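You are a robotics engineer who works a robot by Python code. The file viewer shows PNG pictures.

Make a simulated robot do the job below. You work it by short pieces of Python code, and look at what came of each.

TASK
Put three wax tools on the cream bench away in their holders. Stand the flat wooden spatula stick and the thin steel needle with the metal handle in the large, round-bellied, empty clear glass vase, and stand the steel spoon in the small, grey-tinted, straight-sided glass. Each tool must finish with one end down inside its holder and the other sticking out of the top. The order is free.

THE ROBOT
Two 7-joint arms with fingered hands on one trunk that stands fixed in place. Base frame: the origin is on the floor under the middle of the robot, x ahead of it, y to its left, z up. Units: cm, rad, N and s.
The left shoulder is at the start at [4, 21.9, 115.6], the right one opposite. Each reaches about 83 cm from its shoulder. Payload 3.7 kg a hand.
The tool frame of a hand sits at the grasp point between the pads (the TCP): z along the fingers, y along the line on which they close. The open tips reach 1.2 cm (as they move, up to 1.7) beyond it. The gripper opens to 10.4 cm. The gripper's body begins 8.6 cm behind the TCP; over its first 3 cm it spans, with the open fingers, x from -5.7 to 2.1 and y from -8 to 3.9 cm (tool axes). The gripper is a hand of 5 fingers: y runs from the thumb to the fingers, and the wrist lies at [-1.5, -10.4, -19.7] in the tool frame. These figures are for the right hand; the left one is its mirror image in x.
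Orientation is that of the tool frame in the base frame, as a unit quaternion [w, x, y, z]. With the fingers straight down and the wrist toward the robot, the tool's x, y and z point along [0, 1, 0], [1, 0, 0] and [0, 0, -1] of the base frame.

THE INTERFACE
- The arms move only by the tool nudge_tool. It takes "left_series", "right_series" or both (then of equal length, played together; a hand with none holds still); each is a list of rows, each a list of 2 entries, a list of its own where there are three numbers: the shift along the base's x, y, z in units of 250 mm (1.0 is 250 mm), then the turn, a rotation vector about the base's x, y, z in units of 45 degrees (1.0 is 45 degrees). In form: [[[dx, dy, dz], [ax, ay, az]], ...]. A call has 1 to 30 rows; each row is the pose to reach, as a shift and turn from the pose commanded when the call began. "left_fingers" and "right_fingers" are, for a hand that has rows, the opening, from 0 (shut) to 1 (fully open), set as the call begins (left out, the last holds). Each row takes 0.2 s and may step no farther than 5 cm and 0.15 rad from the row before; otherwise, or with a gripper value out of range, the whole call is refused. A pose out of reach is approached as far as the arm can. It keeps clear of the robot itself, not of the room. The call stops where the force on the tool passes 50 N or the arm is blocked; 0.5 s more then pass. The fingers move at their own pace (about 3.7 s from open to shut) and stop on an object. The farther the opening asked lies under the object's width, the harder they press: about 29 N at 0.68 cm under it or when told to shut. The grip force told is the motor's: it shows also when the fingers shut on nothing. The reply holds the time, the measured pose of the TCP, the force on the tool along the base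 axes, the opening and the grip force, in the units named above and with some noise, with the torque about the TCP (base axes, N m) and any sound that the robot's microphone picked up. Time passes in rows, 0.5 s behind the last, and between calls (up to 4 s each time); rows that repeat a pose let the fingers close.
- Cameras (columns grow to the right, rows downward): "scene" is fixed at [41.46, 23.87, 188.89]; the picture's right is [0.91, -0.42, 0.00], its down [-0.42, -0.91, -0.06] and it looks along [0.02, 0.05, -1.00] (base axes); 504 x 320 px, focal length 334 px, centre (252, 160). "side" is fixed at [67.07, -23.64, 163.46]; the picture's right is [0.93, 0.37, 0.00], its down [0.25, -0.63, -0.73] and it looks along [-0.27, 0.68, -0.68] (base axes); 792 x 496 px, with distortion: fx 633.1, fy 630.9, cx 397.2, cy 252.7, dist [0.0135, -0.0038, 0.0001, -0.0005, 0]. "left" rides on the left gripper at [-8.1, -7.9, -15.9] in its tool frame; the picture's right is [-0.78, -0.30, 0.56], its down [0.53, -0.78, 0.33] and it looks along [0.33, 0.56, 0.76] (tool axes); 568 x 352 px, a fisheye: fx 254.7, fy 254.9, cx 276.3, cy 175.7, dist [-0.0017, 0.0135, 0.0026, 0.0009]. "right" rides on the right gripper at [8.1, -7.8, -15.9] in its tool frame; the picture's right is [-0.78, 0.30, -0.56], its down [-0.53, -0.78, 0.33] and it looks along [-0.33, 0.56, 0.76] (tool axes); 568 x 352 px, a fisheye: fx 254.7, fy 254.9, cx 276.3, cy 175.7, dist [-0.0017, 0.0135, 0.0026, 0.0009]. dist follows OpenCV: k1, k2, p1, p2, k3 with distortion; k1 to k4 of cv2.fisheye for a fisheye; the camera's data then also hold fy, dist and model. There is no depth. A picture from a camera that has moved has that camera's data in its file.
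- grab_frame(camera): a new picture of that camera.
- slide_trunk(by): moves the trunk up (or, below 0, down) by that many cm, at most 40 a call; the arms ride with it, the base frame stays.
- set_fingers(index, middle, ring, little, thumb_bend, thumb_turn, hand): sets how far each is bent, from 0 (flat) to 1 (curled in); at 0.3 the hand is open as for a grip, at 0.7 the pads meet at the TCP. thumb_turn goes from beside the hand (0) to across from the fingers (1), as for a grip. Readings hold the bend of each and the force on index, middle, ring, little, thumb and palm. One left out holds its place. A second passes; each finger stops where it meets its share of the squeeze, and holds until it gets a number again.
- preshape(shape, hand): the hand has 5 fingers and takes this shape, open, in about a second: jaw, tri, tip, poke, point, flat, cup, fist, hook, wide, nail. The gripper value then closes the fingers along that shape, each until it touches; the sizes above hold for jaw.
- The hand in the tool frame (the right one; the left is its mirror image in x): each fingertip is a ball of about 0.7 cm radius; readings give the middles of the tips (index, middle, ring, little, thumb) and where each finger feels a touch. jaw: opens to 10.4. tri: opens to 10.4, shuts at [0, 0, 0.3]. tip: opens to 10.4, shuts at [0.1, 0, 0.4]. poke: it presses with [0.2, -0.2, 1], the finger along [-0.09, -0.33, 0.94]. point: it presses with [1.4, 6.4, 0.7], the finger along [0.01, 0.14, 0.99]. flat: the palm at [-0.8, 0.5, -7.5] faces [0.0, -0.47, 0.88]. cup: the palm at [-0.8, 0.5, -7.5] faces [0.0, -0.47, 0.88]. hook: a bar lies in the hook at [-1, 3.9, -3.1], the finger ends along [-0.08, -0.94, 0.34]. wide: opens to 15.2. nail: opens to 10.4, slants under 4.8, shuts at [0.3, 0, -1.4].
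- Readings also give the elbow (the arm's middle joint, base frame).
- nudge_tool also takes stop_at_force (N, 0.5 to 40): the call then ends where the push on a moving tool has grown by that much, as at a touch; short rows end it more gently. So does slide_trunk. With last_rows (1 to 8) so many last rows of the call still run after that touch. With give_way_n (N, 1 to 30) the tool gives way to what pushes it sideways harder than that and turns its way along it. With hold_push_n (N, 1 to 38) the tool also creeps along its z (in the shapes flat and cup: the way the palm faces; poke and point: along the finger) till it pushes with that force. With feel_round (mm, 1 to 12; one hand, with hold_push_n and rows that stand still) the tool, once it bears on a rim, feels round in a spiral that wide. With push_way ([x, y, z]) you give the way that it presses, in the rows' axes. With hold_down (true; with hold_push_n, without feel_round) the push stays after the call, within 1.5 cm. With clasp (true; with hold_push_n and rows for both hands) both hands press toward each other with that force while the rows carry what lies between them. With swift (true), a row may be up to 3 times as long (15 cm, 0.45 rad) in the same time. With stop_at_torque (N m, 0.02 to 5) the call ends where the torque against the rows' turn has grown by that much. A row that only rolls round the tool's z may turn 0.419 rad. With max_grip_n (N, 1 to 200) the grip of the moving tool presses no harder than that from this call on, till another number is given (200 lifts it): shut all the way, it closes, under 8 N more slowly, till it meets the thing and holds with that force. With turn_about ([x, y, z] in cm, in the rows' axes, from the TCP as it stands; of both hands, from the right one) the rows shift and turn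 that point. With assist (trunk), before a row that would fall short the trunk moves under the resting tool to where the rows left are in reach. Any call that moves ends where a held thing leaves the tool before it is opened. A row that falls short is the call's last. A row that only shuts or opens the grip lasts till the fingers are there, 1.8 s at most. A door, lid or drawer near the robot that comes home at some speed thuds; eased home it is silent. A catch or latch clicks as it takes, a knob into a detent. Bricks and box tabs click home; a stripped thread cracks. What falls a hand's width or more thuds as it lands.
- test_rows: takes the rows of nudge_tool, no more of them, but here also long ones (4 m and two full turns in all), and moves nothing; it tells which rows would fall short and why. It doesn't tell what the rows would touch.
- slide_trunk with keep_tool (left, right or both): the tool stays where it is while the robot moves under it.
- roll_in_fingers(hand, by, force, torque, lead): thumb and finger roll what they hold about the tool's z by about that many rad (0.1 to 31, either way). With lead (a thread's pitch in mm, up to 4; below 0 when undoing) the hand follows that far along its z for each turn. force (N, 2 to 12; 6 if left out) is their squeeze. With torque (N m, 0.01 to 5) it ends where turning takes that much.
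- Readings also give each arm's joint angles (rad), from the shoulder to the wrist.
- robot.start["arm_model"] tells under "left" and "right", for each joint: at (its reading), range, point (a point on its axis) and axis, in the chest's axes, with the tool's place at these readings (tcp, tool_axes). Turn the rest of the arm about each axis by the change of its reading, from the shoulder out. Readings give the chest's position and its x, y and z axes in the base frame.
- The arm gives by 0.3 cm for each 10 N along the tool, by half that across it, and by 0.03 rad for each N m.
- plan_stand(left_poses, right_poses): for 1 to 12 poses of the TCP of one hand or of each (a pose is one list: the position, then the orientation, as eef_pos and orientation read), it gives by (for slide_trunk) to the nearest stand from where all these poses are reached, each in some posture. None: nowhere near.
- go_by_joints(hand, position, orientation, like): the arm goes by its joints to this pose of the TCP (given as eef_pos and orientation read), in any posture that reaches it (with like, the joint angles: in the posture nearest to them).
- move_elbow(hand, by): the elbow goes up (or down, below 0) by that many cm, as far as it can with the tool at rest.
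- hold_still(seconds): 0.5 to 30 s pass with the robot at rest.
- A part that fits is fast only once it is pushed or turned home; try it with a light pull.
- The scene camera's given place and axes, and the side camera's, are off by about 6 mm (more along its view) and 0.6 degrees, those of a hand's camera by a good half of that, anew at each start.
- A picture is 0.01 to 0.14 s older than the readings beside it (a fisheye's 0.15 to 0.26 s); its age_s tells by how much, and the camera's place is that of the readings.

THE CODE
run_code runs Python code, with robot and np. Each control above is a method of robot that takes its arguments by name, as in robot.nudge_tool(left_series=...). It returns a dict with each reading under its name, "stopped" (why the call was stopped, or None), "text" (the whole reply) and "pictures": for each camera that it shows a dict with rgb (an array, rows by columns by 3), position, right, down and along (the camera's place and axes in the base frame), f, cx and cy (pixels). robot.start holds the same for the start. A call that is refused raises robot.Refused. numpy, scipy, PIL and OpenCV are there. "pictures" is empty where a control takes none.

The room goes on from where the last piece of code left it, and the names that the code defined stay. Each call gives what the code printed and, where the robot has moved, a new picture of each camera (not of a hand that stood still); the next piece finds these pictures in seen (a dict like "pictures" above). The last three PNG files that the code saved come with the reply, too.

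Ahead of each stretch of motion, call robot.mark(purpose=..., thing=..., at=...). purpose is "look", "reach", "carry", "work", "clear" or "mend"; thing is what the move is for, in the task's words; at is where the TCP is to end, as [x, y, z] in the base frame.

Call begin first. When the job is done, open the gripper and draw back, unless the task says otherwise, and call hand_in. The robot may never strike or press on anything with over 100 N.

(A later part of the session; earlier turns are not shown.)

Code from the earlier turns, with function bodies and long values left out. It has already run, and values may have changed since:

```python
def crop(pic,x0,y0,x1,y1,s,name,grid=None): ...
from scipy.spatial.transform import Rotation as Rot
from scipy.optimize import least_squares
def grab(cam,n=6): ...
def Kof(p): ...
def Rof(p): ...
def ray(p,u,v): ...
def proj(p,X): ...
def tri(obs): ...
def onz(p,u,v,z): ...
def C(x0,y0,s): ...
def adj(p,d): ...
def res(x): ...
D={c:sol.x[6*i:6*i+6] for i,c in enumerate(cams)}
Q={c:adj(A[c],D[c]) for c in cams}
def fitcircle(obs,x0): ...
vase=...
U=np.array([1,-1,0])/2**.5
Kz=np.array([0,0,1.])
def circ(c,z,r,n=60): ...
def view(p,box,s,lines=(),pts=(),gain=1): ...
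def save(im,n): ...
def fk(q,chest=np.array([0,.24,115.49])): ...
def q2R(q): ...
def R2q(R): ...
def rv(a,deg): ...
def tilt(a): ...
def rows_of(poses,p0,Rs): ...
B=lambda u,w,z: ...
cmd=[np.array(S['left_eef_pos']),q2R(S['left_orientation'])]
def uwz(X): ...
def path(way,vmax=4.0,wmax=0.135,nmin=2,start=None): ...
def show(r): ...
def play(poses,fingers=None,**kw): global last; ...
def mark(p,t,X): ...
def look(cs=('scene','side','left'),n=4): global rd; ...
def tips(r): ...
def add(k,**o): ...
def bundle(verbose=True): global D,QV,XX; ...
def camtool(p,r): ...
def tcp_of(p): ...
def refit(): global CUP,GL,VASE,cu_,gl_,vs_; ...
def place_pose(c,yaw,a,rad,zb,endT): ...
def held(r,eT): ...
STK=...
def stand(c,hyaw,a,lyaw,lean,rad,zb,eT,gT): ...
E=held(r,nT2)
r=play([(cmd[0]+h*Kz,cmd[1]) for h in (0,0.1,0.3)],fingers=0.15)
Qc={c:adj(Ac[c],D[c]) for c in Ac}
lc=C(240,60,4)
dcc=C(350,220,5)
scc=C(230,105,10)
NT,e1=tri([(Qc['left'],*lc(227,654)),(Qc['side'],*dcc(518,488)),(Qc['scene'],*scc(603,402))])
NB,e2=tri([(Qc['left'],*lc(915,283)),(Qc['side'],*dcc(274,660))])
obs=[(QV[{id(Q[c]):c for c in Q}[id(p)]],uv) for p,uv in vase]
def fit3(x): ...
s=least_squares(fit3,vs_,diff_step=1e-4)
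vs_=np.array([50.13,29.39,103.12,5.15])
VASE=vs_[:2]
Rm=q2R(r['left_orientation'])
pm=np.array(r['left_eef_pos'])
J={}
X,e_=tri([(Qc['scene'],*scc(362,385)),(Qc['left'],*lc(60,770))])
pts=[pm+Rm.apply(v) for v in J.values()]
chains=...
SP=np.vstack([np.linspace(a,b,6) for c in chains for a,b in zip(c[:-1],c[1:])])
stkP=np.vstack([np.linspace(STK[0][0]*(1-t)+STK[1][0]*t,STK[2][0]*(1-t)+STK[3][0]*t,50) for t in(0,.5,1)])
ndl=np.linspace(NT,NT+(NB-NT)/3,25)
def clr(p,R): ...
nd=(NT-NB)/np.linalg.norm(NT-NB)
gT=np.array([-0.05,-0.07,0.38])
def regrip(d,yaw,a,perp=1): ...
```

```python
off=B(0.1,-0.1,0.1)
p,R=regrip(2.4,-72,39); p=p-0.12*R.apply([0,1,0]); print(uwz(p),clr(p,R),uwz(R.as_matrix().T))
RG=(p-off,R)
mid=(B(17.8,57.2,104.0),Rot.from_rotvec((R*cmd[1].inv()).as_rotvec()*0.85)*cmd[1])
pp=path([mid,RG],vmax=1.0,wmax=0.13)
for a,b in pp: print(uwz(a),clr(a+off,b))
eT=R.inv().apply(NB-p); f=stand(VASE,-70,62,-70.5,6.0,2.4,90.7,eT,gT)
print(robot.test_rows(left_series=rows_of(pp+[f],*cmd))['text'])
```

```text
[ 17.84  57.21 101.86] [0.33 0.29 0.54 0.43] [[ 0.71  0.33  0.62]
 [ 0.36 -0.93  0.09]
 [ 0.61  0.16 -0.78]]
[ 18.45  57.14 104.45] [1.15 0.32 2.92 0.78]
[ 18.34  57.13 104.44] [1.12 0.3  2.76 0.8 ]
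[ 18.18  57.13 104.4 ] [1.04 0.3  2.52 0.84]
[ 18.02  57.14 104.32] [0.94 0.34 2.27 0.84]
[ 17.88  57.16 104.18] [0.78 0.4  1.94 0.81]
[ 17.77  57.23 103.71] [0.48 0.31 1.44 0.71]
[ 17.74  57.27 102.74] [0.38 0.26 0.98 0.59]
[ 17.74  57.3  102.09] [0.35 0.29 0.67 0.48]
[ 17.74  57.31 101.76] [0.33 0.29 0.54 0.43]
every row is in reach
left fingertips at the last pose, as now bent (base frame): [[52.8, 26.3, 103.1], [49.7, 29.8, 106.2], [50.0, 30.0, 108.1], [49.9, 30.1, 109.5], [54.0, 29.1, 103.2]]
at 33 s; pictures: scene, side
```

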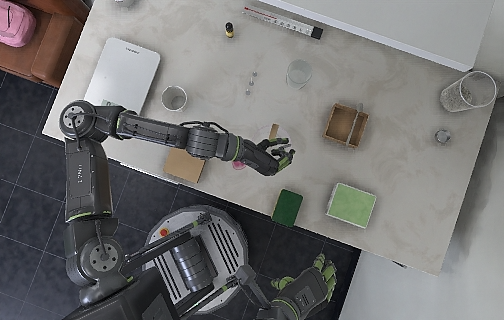

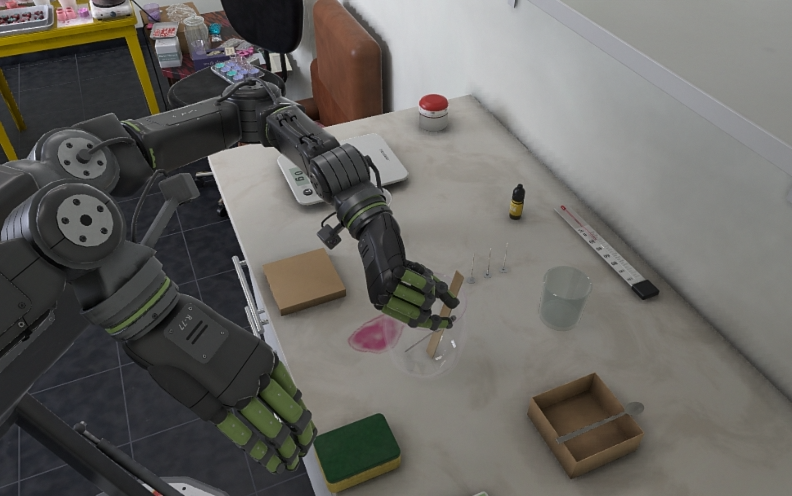

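```python
mark('mend','thin steel needle with the metal handle',RG[0])
top=(RG[0]+3.2*Kz,RG[1])
mid=(B(18.1,57.15,105.3),Rot.from_rotvec((RG[1]*cmd[1].inv()).as_rotvec()*0.35)*cmd[1])
r=play(path([mid,top],vmax=1.5))
Ad=look(); Qd={c:adj(Ad[c],D[c]) for c in Ad}; T=tips(r); print(uwz(T[[0,4]]),uwz(tcp_of(Ad['left'])[0]))
rim=circ(VASE,vs_[2],vs_[3])
save(view(Qd['left'],(220,120,440,330),5,[rim],[NT,NB,T[0],T[4]]),'a.png')
save(np.hstack([view(Qd['side'],(350,220,510,390),5,[],[NT,NB,T[0],T[4]]),view(Qd['scene'],(230,105,315,190),10,[],[NT,NB,T[0],T[4]])]),'b.png')
```

```text
t 35.4 stopped None
uwz [ 17.83  57.16 105.13] cmd [ 17.74  57.31 104.96] rot err deg [-0.28  0.2  -0.09]
  left_eef_pos [53.02, 27.81, 105.13]
  left_force [0.2, -0.3, 0.1]
  left_ft_torque [0.0, 0.01, 0.0]
  left_opening 1.62
  left_grasp_force 0.0
  left_shape tip
  left_bend [0.63, 0.93, 0.95, 0.96, 0.63, 1.0]
  left_finger forces [0.0, 0.0, 0.0, 0.0, 0.0, 0.0]
  left_fingertips [[-0.07, 1.48, 0.34], [0.79, -0.34, -4.76], [2.54, -0.67, -5.47], [3.68, -0.81, -6.16], [-0.02, -1.62, 0.32]]
  left_joint angles [1.108, 0.998, -0.682, 1.433, 2.061, -1.463, -1.801]
  left_elbow [20.83, 47.68, 109.01]
  chest position [0.15, 0.17, 115.55]
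extra {"left joints allow a turn about the tool's z of": [1.745, -1.222]}
[[ 18.51  55.81 104.97]
 [ 17.43  58.7  104.71]] [ 17.82  57.11 105.21]
at 35 s; pictures: scene, left, side, a.png, b.png
```

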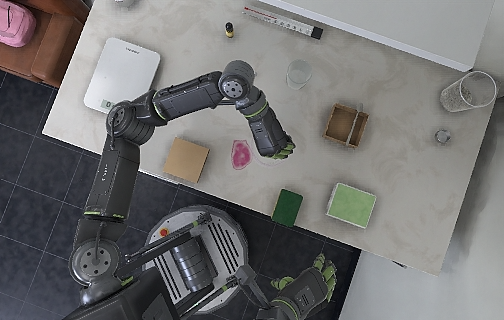

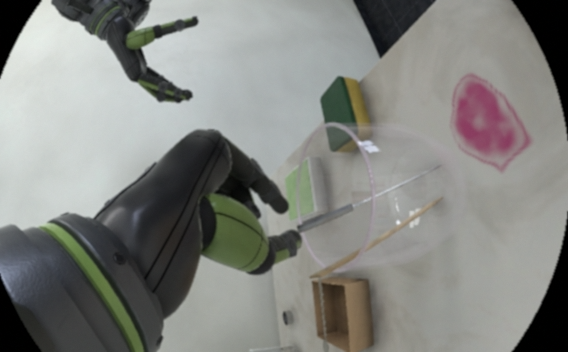

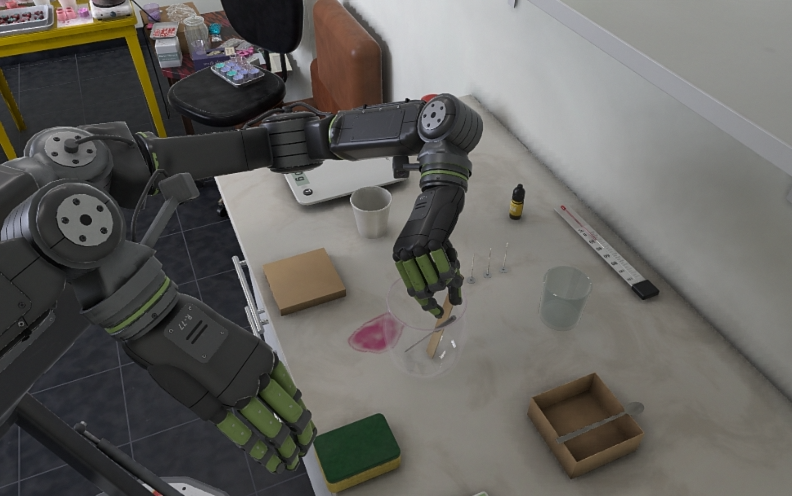

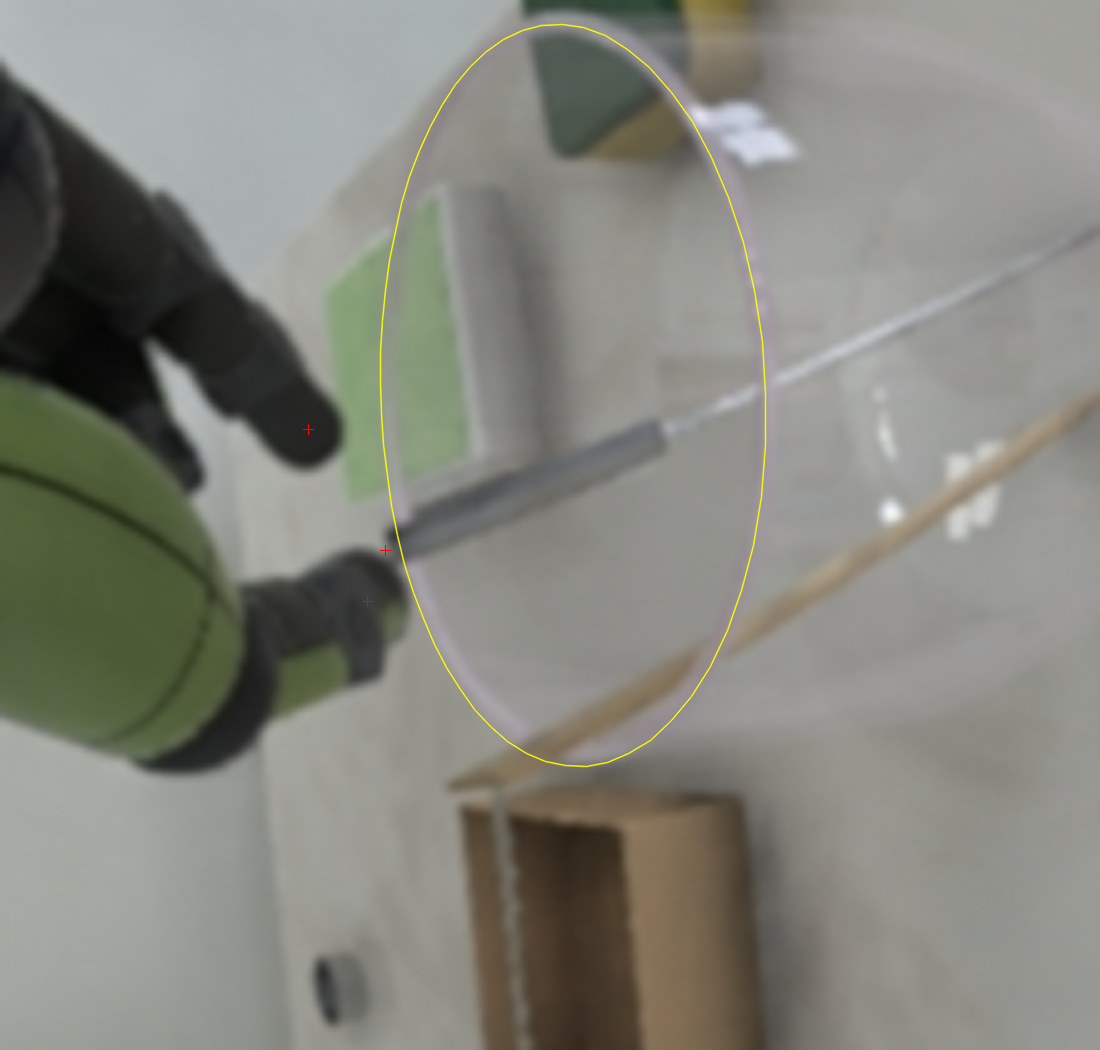

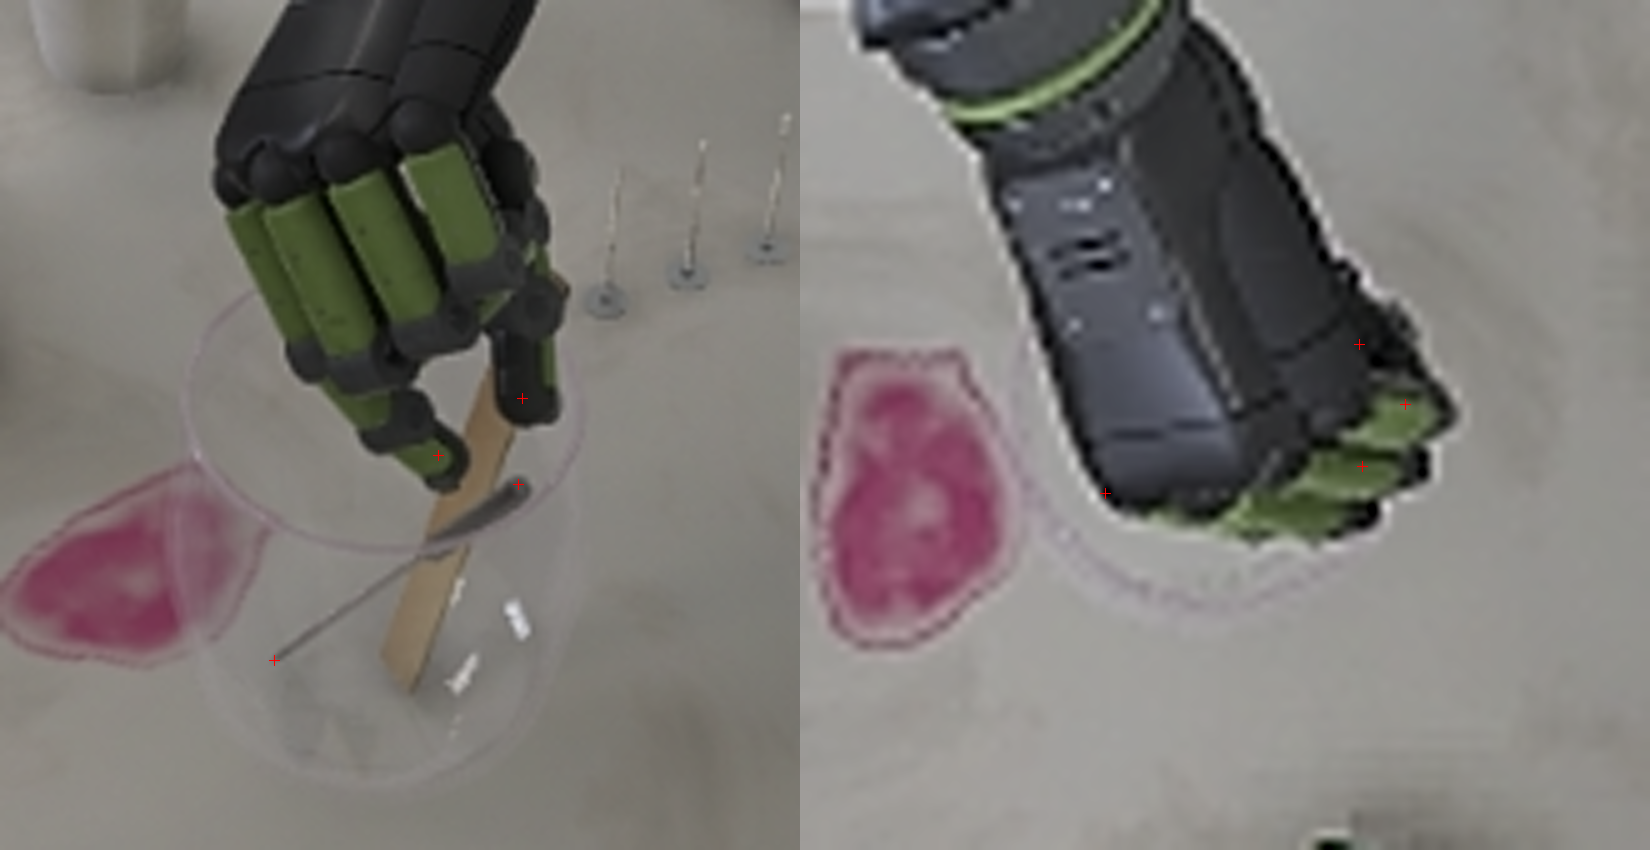

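```python
RG=(RG[0]-0.1*Kz-0.05*U,RG[1])
r=play(path([RG],vmax=0.55),stop_at_force=2.5)
Ae=look(); Qe={c:adj(Ae[c],D[c]) for c in Ae}; T=tips(r); print(uwz(T[[0,4]]),uwz(tcp_of(Ae['left'])[0]),uwz(NT-2.4*nd))
save(view(Qe['left'],(220,120,440,330),5,[],[NT,NT-2.4*nd,NB,T[0],T[4]]),'a.png')
save(view(Qe['side'],(380,260,480,380),9,[],[NT,NT-2.4*nd,NB,T[0],T[4]]),'b.png')
```

```text
t 37.7 stopped None
uwz [ 17.77  57.11 101.9 ] cmd [ 17.69  57.31 101.66] rot err deg [-0.18  0.18 -0.05]
  left_eef_pos [52.95, 27.82, 101.9]
  left_force [-0.6, -0.7, 0.9]
  left_ft_torque [0.01, -0.02, 0.0]
  left_opening 1.62
  left_grasp_force 0.1
  left_shape tip
  left_bend [0.63, 0.93, 0.95, 0.96, 0.63, 1.0]
  left_finger forces [0.0, 0.0, 0.1, 0.0, 0.1, 0.0]
  left_fingertips [[-0.07, 1.48, 0.34], [0.79, -0.34, -4.76], [2.54, -0.67, -5.47], [3.68, -0.81, -6.16], [-0.02, -1.62, 0.32]]
  left_joint angles [1.023, 1.011, -0.674, 1.454, 2.056, -1.414, -1.852]
  left_elbow [19.95, 48.1, 107.71]
  chest position [0.15, 0.17, 115.55]
extra {"left joints allow a turn about the tool's z of": [1.745, -1.222]}
[[ 18.45  55.77 101.73]
 [ 17.37  58.66 101.49]] [ 17.83  57.1  102.07] [ 18.06  57.21 101.54]
at 38 s; pictures: scene, left, side, a.png, b.png
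```

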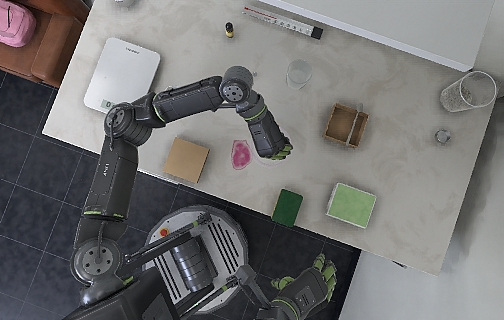

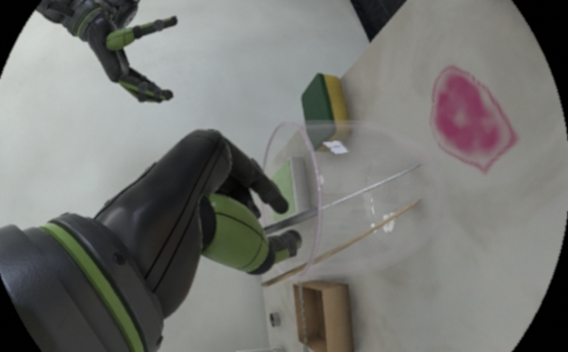

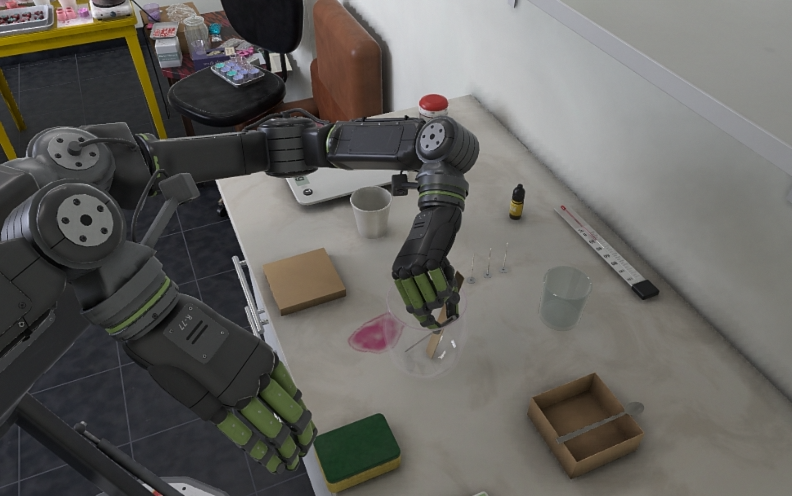

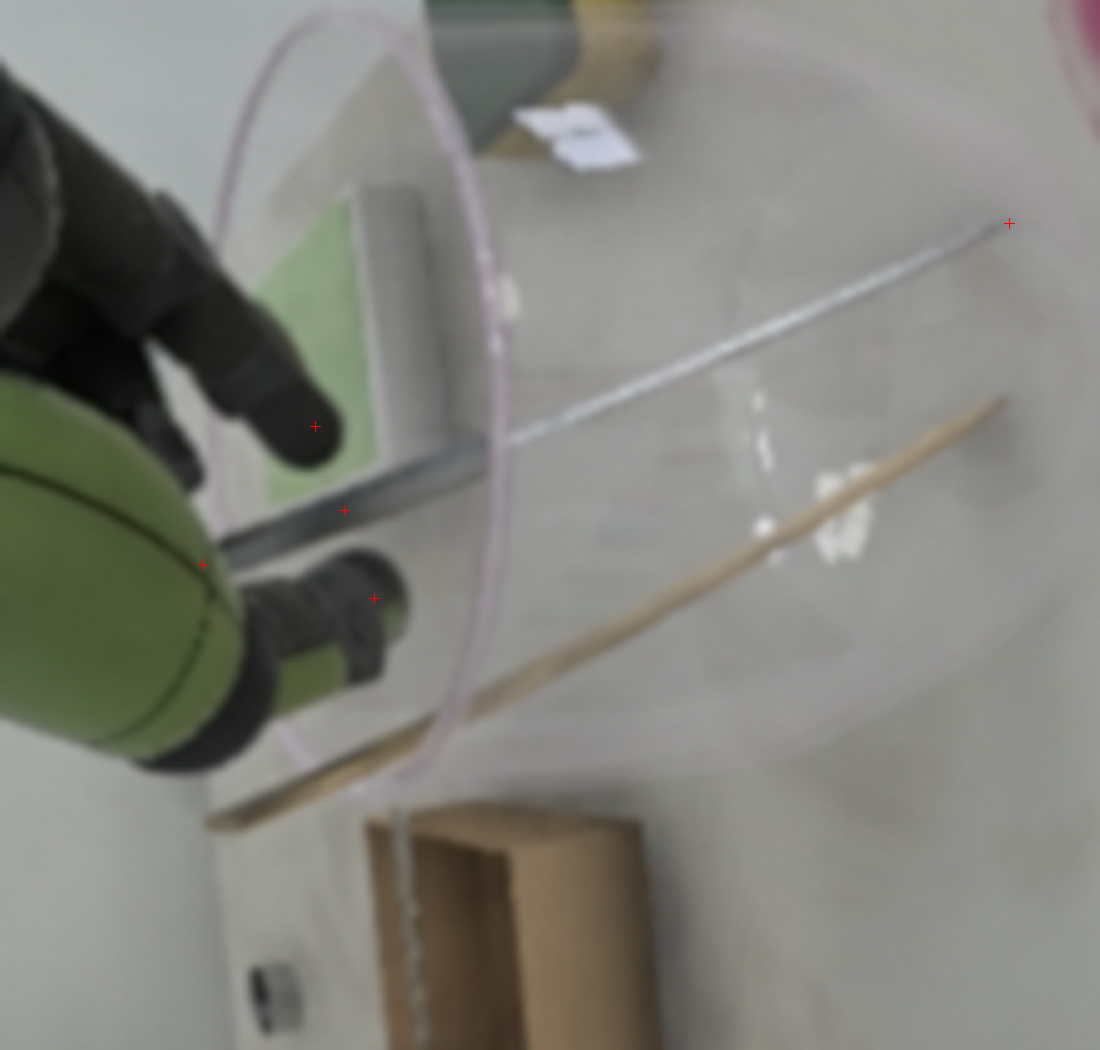

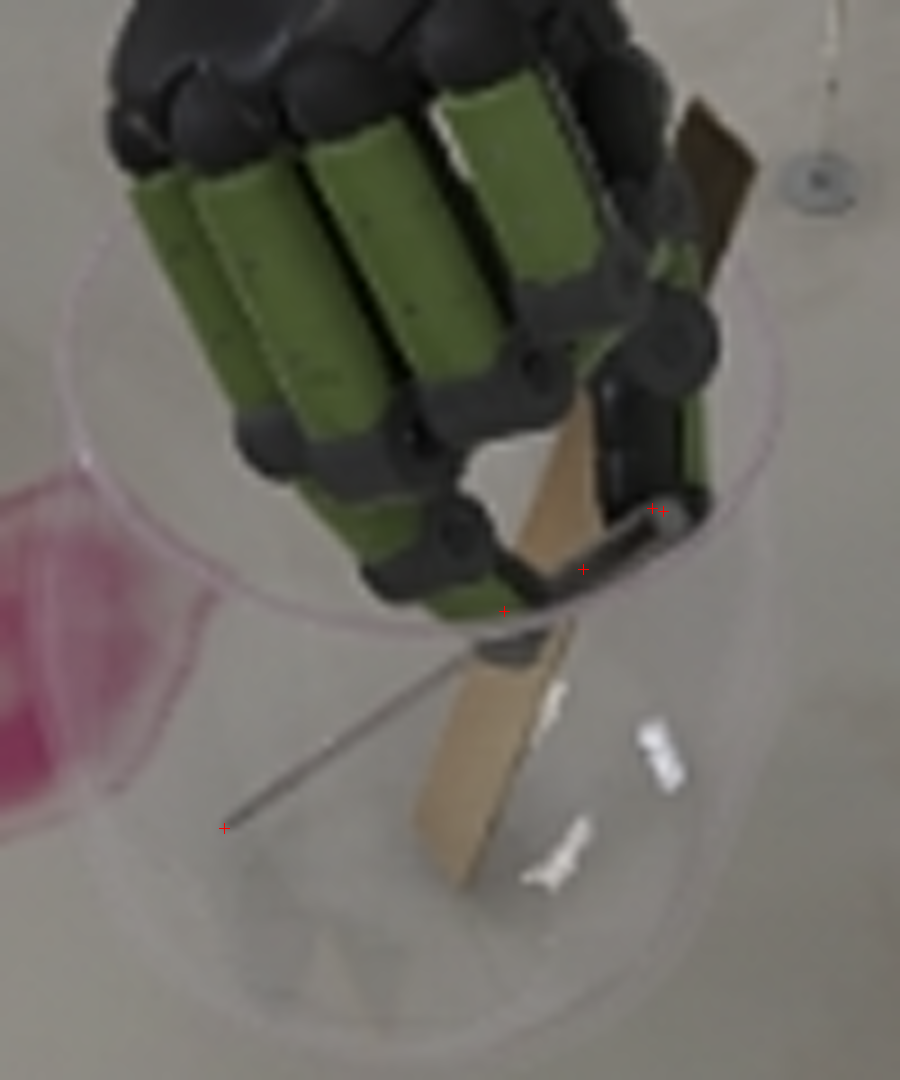

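```python
r=play([(cmd[0]+0.1*U-0.03*Kz,cmd[1])]*6,fingers=0.0,max_grip_n=6)
Af=look(); Qf={c:adj(Af[c],D[c]) for c in Af}; T=tips(r); print(uwz(T[[0,4]]))
save(view(Qf['left'],(220,120,440,330),5,[],[NB]),'a.png')
save(view(Qf['side'],(380,260,480,380),9,[],[NB]),'b.png')
```

```text
t 39.4 stopped None
uwz [ 17.73  57.05 101.92] cmd [ 17.79  57.31 101.63] rot err deg [-0.18  0.18 -0.05]
  left_eef_pos [52.88, 27.8, 101.92]
  left_force [-1.0, 0.0, 0.5]
  left_mean force [-0.17, 0.09, 0.17]
  left_ft_torque [-0.01, 0.03, 0.01]
  left_opening 0.08
  left_grasp_force 5.7
  left_shape tip
  left_bend [0.68, 0.98, 0.99, 1.0, 0.68, 1.0]
  left_finger forces [5.8, 0.1, 0.1, 0.0, 5.6, 0.1]
  left_fingertips [[-0.26, 0.64, 0.52], [0.81, -0.44, -5.4], [2.58, -0.75, -6.24], [3.55, -0.73, -6.7], [0.01, -1.1, 0.31]]
  left_touch [[-0.15, 0.07, 0.51], None, None, None, [0.05, -0.56, 0.39]]
  left_joint angles [1.023, 1.009, -0.675, 1.454, 2.054, -1.412, -1.852]
  left_elbow [20.01, 48.03, 107.55]
  chest position [0.14, 0.17, 115.55]
extra {'left_mean force': [-0.17, 0.09, 0.17], 'left_touch': [[-0.15, 0.07, 0.51], None, None, None, [0.05, -0.56, 0.39]], 'right_mean force': [0.02, -0.1, -0.02], "left joints allow a turn about the tool's z of": [1.745, -1.222]}
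[[ 18.1   56.45 101.42]
 [ 17.54  58.12 101.58]]
at 39 s; pictures: scene, left, side, a.png, b.png
```

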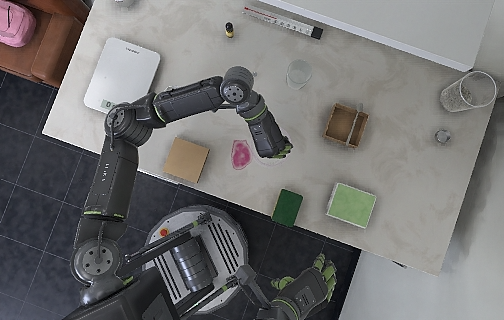

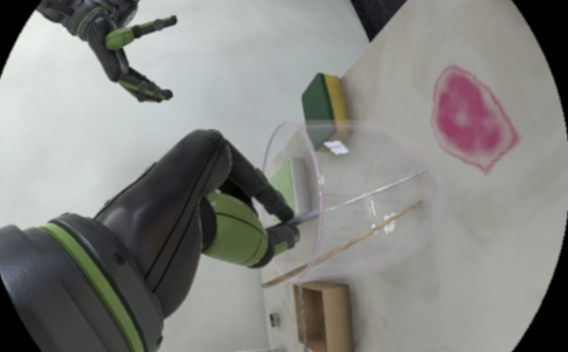

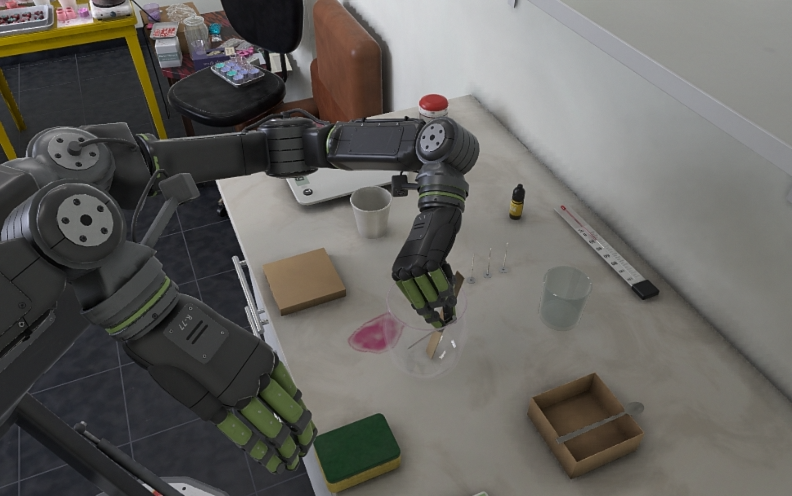

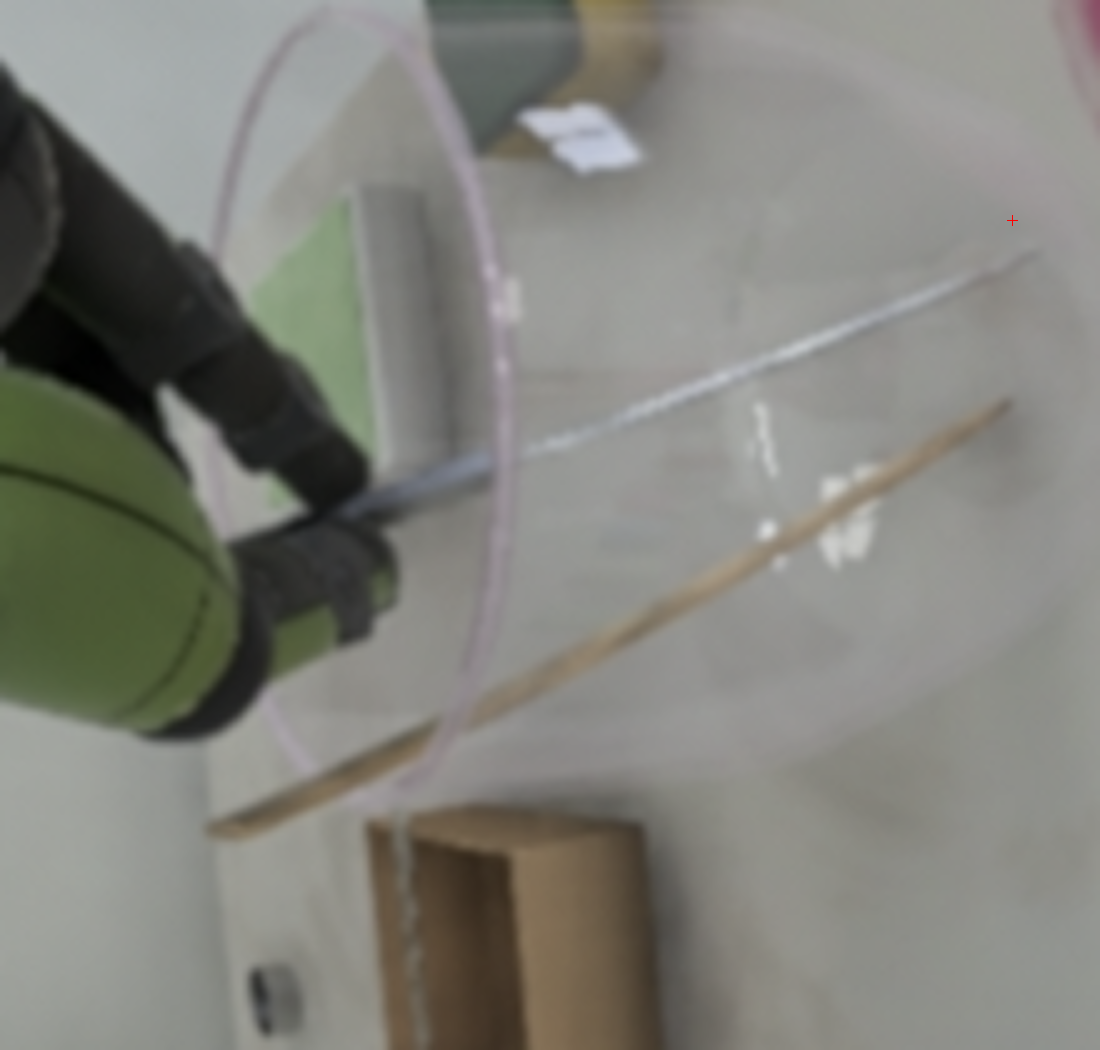

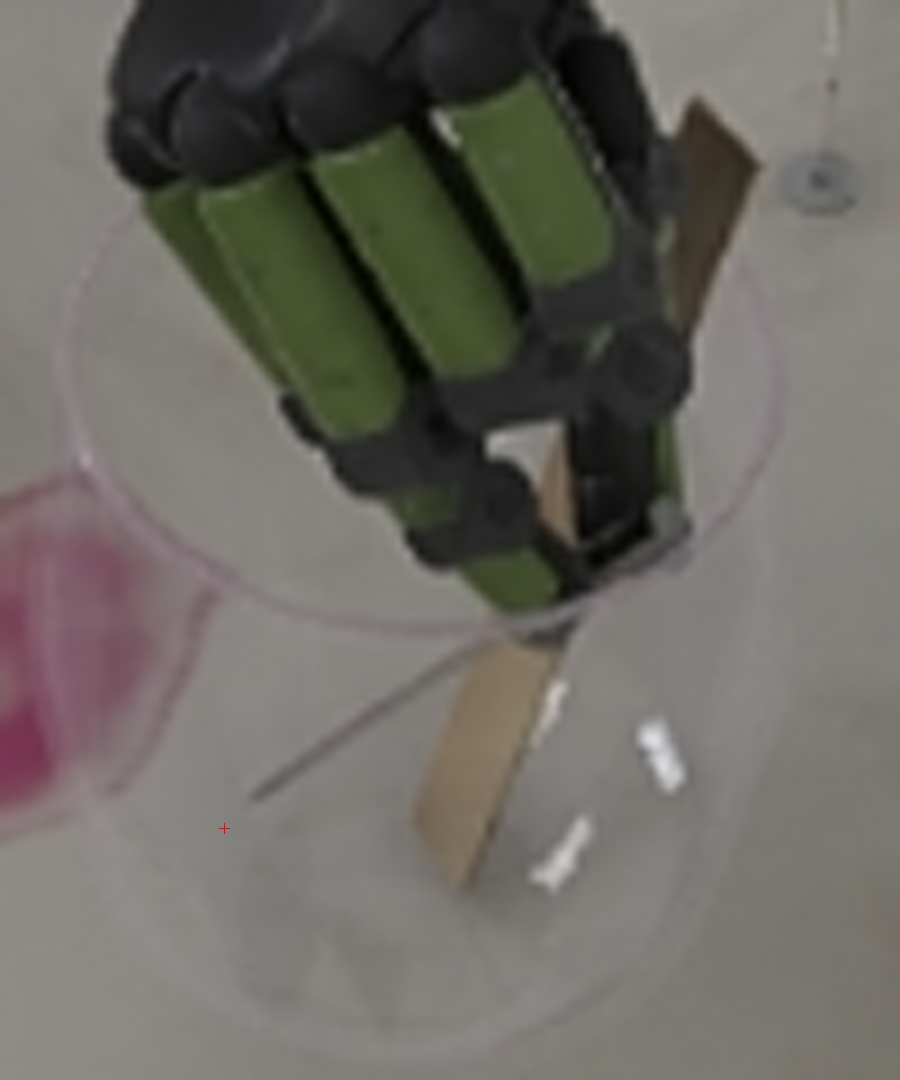

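```python
lf=C(220,120,5); df=C(380,260,9)
X,e_=tri([(Qf['left'],*lf(1038,253)),(Qf['side'],*df(250,801))]); print(uwz(X),e_)
pm=np.array(r['left_eef_pos']); Rm=q2R(r['left_orientation'])
gT=np.array([-0.05,-0.24,0.47]); eT=Rm.inv().apply(X-pm); print(eT,np.linalg.norm(eT-gT))
off=B(0.05,-0.18,0.2)
f1=stand(VASE,-68,62,-72,7.0,2.1,91.5,eT,gT); f1=(f1[0]-off,f1[1])
mid=(cmd[0]+1.25*Kz+0.2*U,Rot.from_rotvec((f1[1]*cmd[1].inv()).as_rotvec()*0.3)*cmd[1])
pp=path([mid,f1],vmax=0.8,wmax=0.09)
for a,b in pp: print(uwz(a+off),uwz(a+off+b.apply(eT)),clr(a+off,b)[:3])
mark('mend','thin steel needle with the metal handle',f1[0])
assert min(clr(a+off,b)[:3].min() for a,b in pp)>0.05
r=play(pp)
Ag=look(); Qg={c:adj(Ag[c],D[c]) for c in Ag}; T=tips(r); E=held(r,eT); print(uwz(T[[0,4]]),uwz(E))
save(view(Qg['left'],(240,100,480,320),5,[circ(VASE,90.75,2.85)],[E]),'a.png')
save(view(Qg['side'],(380,260,480,380),9,[circ(VASE,90.75,2.85)],[E]),'b.png')
```

```text
[12.35 54.77 90.86] [0.05, 0.05]
[-11.46  -0.85   4.94] 12.267241723142469
[ 17.89  57.14 102.08] [12.7  54.99 90.91] [0.34 0.23 0.7 ]
[ 17.99  57.14 102.59] [13.21 55.19 91.19] [0.26 0.12 0.89]
[ 18.04  57.13 103.2 ] [14.13 55.6  91.43] [0.2  0.03 1.17]
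[ 18.02  57.11 103.6 ] [15.01 56.04 91.51] [0.25 0.09 1.33]
[ 17.94  57.06 103.86] [15.86 56.46 91.54] [0.43 0.25 1.47]
[ 17.86  57.01 103.94] [16.4  56.74 91.52] [0.56 0.35 1.56]
[ 17.81  56.98 103.95] [16.66 56.88 91.5 ] [0.62 0.39 1.59]
Traceback (most recent call last):
  File "code32", line 12, in <module>
    assert min(clr(a+off,b)[:3].min() for a,b in pp)>0.05
           ^^^^^^^^^^^^^^^^^^^^^^^^^^^^^^^^^^^^^^^^^^^^^^
AssertionError
at 39 s; pictures: none, as the robot has not moved
```

```python
mid=(cmd[0]+1.25*Kz,mid[1])
pp=path([mid,f1],vmax=0.8,wmax=0.09)
print(min(clr(a+off,b)[:3].min() for a,b in pp))
r=play(pp)
Ag=look(); Qg={c:adj(Ag[c],D[c]) for c in Ag}; T=tips(r); E=held(r,eT); print(uwz(T[[0,4]]),uwz(E))
save(view(Qg['left'],(240,100,480,320),5,[circ(VASE,90.75,2.85)],[E]),'a.png')
save(view(Qg['side'],(380,260,480,380),9,[circ(VASE,90.75,2.85)],[E]),'b.png')
```

```text
0.23127798820599266
t 41.3 stopped None
uwz [ 17.8   57.04 103.93] cmd [ 17.76  57.16 103.75] rot err deg [-0.08  0.08 -0.09]
  left_eef_pos [52.92, 27.75, 103.93]
  left_force [0.6, -0.1, 0.6]
  left_ft_torque [-0.02, -0.01, -0.04]
  left_opening 0.02
  left_grasp_force 6.1
  left_shape tip
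  left_bend [0.69, 1.0, 1.0, 1.0, 0.68, 1.0]
  left_finger forces [5.6, 0.0, 0.0, 0.1, 5.5, 0.1]
  left_fingertips [[-0.26, 0.64, 0.52], [0.87, -0.16, -5.9], [2.5, -0.51, -6.49], [3.69, -0.56, -7.02], [0.01, -1.1, 0.31]]
  left_touch [[-0.1, 0.06, 0.58], None, None, None, [0.0, -0.47, 0.53]]
  left_joint angles [0.707, 1.162, -0.483, 1.682, 2.201, -1.031, -2.176]
  left_elbow [14.2, 50.85, 106.33]
  chest position [0.13, 0.17, 115.6]
extra {'left_touch': [[-0.1, 0.06, 0.58], None, None, None, [0.0, -0.47, 0.53]], "left joints allow a turn about the tool's z of": [2.094, -2.269]}
[[ 18.36  56.56 103.48]
 [ 17.64  58.16 103.74]] [16.65 56.92 91.48]
at 41 s; pictures: scene, left, side, a.png, b.png
```

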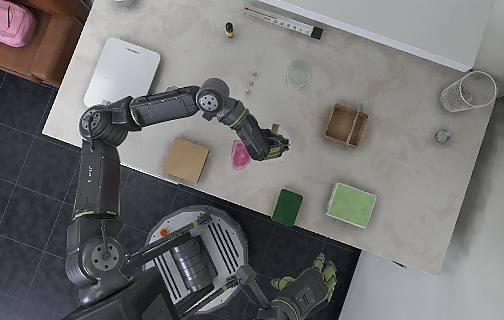

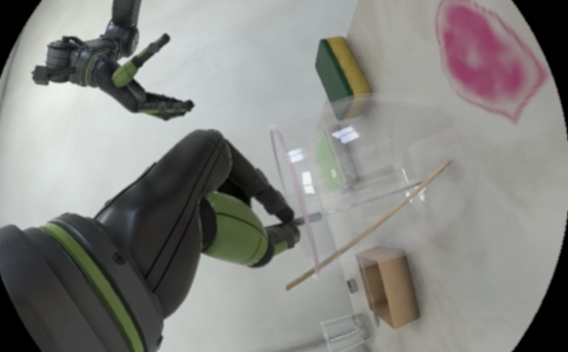

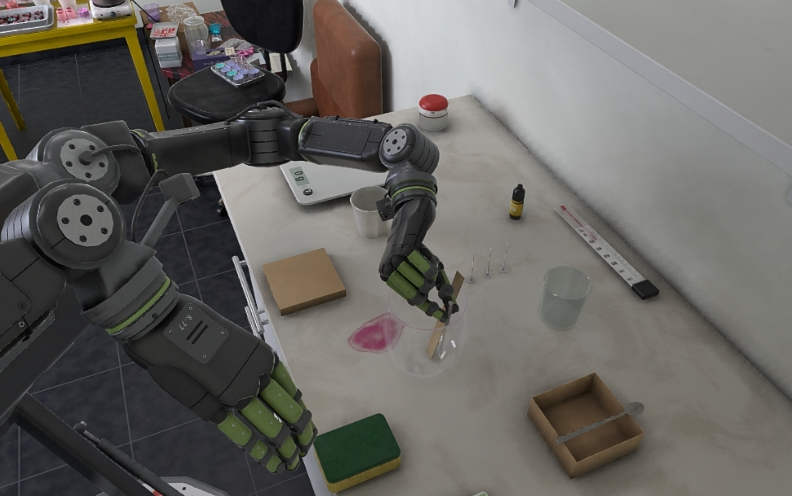

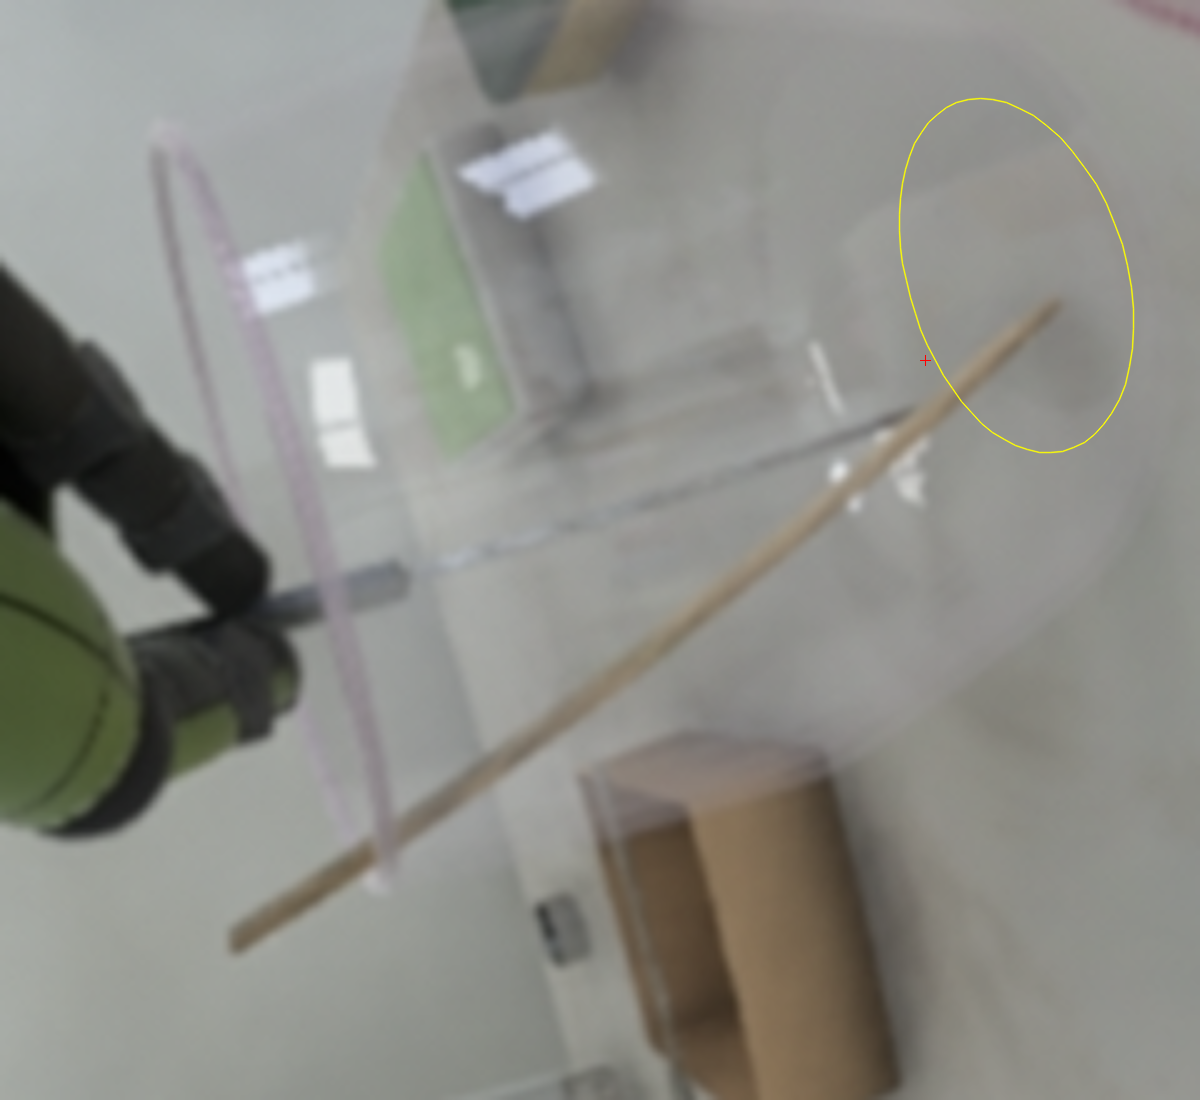

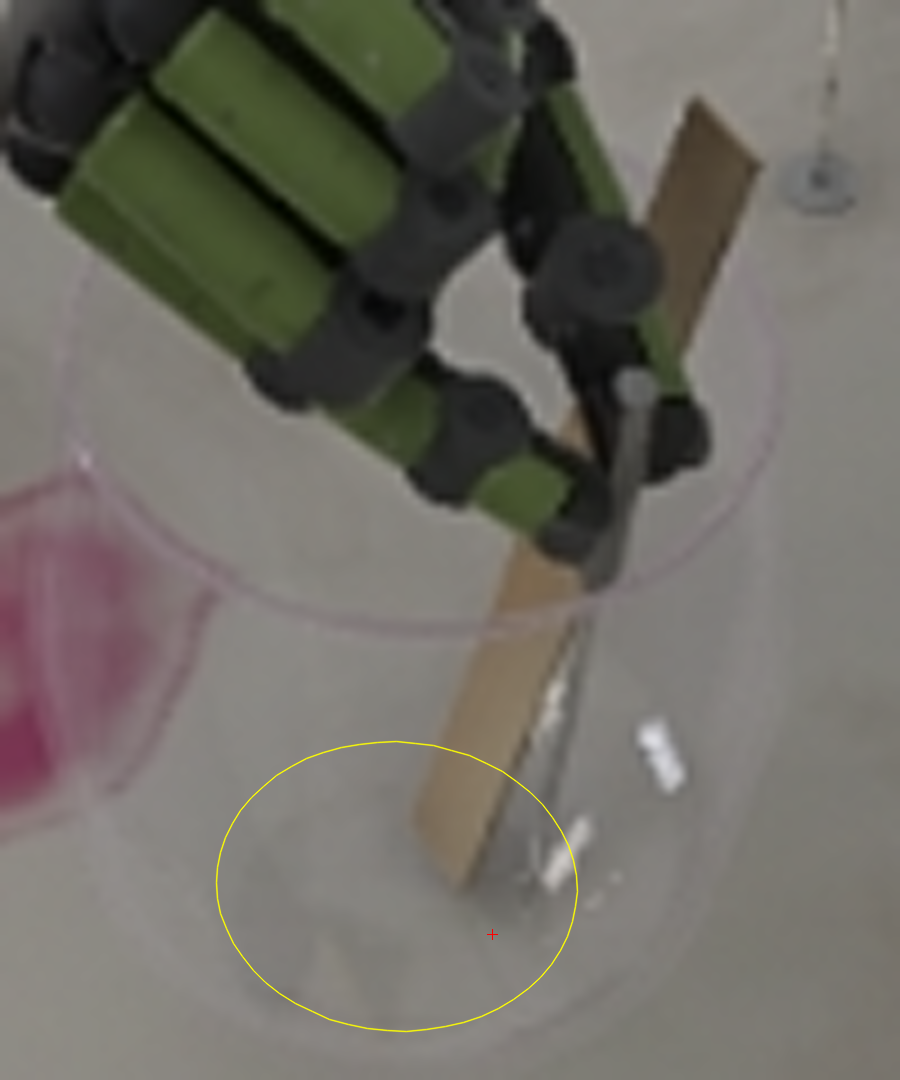

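```python
def fitline(obs,topobs,T0,B0,L):
    def f(x):
        a,b=x[:3],x[3:]; d=(b-a)/np.linalg.norm(b-a); r=[(np.linalg.norm(b-a)-L)*3]
        for p,uv in obs:
            o,v=ray(p,*uv); n=np.cross(v,d); r.append((a-o)@n/np.linalg.norm(n))
        for p,uv in topobs:
            o,v=ray(p,*uv); r+=list(np.cross(a-o,v))
        return r
    s=least_squares(f,np.r_[T0,B0]); return s.x[:3],s.x[3:],np.round(s.fun,2)
lg=C(240,100,5)
pm=np.array(r['left_eef_pos']); Rm=q2R(r['left_orientation'])
a,b,e_=fitline([(Qg['left'],lg(*x)) for x in [(300,603),(405,580),(600,520),(750,467),(900,413)]]+[(Qg['side'],df(*x)) for x in [(600,575),(575,700),(555,820),(541,900)]],[(Qg['side'],df(635,387))],pm+2*Kz,E,14.65)
print(uwz(a),uwz(b),e_)
eT=Rm.inv().apply(b-pm); tT=Rm.inv().apply(a-pm); print(eT,tT,tT+(eT-tT)*2.4/14.65)
for hy,ly,lean,rad in [(-66,-71,6.5,2.35),(-72,-71,6.5,2.35),(-78,-71,6.5,2.35),(-72,-71,7.5,2.35)]:
    f=stand(VASE,hy,62,ly,lean,rad,90.75,eT,tT); print(hy,lean,uwz(f[0]),clr(*f)[:3],uwz(f[1].as_matrix().T)[1:].ravel(),np.degrees((f[1]*cmd[1].inv()).magnitude()))
```

```text
[ 18.75  57.39 106.  ] [16.72 57.64 91.49] [-0.    0.07 -0.05 -0.05  0.    0.03  0.   -0.03  0.    0.01  0.   -0.01 -0.01]
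[-11.26  -1.49   5.21] [ 2.3   0.12 -0.1 ] [ 0.08 -0.14  0.77]
-66 6.5 [ 17.59  57.05 103.23] [0.63 0.34 1.29] [ 0.41 -0.9   0.1   0.82  0.33 -0.47] 4.174507831256877
-72 6.5 [ 17.55  57.11 103.23] [0.47 0.5  0.8 ] [ 0.32 -0.94  0.11  0.85  0.23 -0.47] 5.408706720602668
-78 6.5 [ 17.52  57.19 103.23] [0.32 0.68 0.24] [ 0.22 -0.97  0.12  0.87  0.14 -0.46] 10.590851020525882
-72 7.5 [ 17.76  57.18 103.22] [0.28 0.31 0.74] [ 0.32 -0.94  0.11  0.85  0.23 -0.48] 5.354569121941404
at 41 s; pictures: none, as the robot has not moved
```

```python
off=B(0.05,-0.14,0.18)
f2=stand(VASE,-70,62,-71,7.5,2.4,91.2,eT,tT); f2=(f2[0]-off,f2[1])
mark('mend','thin steel needle with the metal handle',f2[0]-0.5*Kz)
pp=path([f2],vmax=0.5,wmax=0.08)+[(f2[0]-Kz*0.12*i,f2[1]) for i in range(1,9)]
r=play(pp,stop_at_force=1.0)
Ah=look(); Qh={c:adj(Ah[c],D[c]) for c in Ah}; T=tips(r); E=held(r,eT); print(uwz(T[[0,4]]),uwz(E),uwz(held(r,tT)))
save(view(Qh['left'],(240,100,480,320),5,[circ(VASE,90.75,2.85)],[E]),'a.png')
save(view(Qh['side'],(380,260,480,380),9,[circ(VASE,90.75,2.85)],[E,held(r,tT)]),'b.png')
```

```text
t 43.2 stopped stopped in row 7 (left hand): the force on the tool changed by as much as was asked; the commanded pose now lies on the row's line, as far along as the tool got
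uwz [ 17.71  57.22 103.51] cmd [ 17.71  57.22 103.51] rot err deg [0. 0. 0.]
  left_eef_pos [52.98, 27.94, 103.51]
  left_force [-1.0, 0.1, -0.3]
  left_ft_torque [0.0, 0.01, -0.01]
  left_opening 0.0
  left_grasp_force 5.6
  left_shape tip
  left_bend [0.68, 1.0, 1.0, 1.0, 0.68, 1.0]
  left_finger forces [5.8, 0.0, 0.0, 0.0, 5.4, 0.1]
  left_fingertips [[-0.26, 0.64, 0.52], [0.87, -0.16, -5.9], [2.48, -0.5, -6.47], [3.69, -0.56, -7.02], [0.01, -1.1, 0.31]]
  left_touch [[-0.11, 0.15, 0.52], None, None, None, [0.05, -0.44, 0.5]]
  left_joint angles [0.698, 1.129, -0.469, 1.62, 2.255, -1.086, -2.206]
  left_elbow [14.71, 50.34, 105.71]
  chest position [0.12, 0.18, 115.6]
extra {'left_touch': [[-0.11, 0.15, 0.52], None, None, None, [0.05, -0.44, 0.5]], "left joints allow a turn about the tool's z of": [1.92, -2.269], 'stopped in row 7 (left hand)': "the force on the tool changed by as much as was asked; the commanded pose now lies on the row's line, as far along as the tool got"}
[[ 18.26  56.69 103.1 ]
 [ 17.58  58.33 103.25]] [16.86 57.04 91.04] [ 18.63  57.67 105.57]
at 43 s; pictures: scene, left, side, a.png, b.png
```

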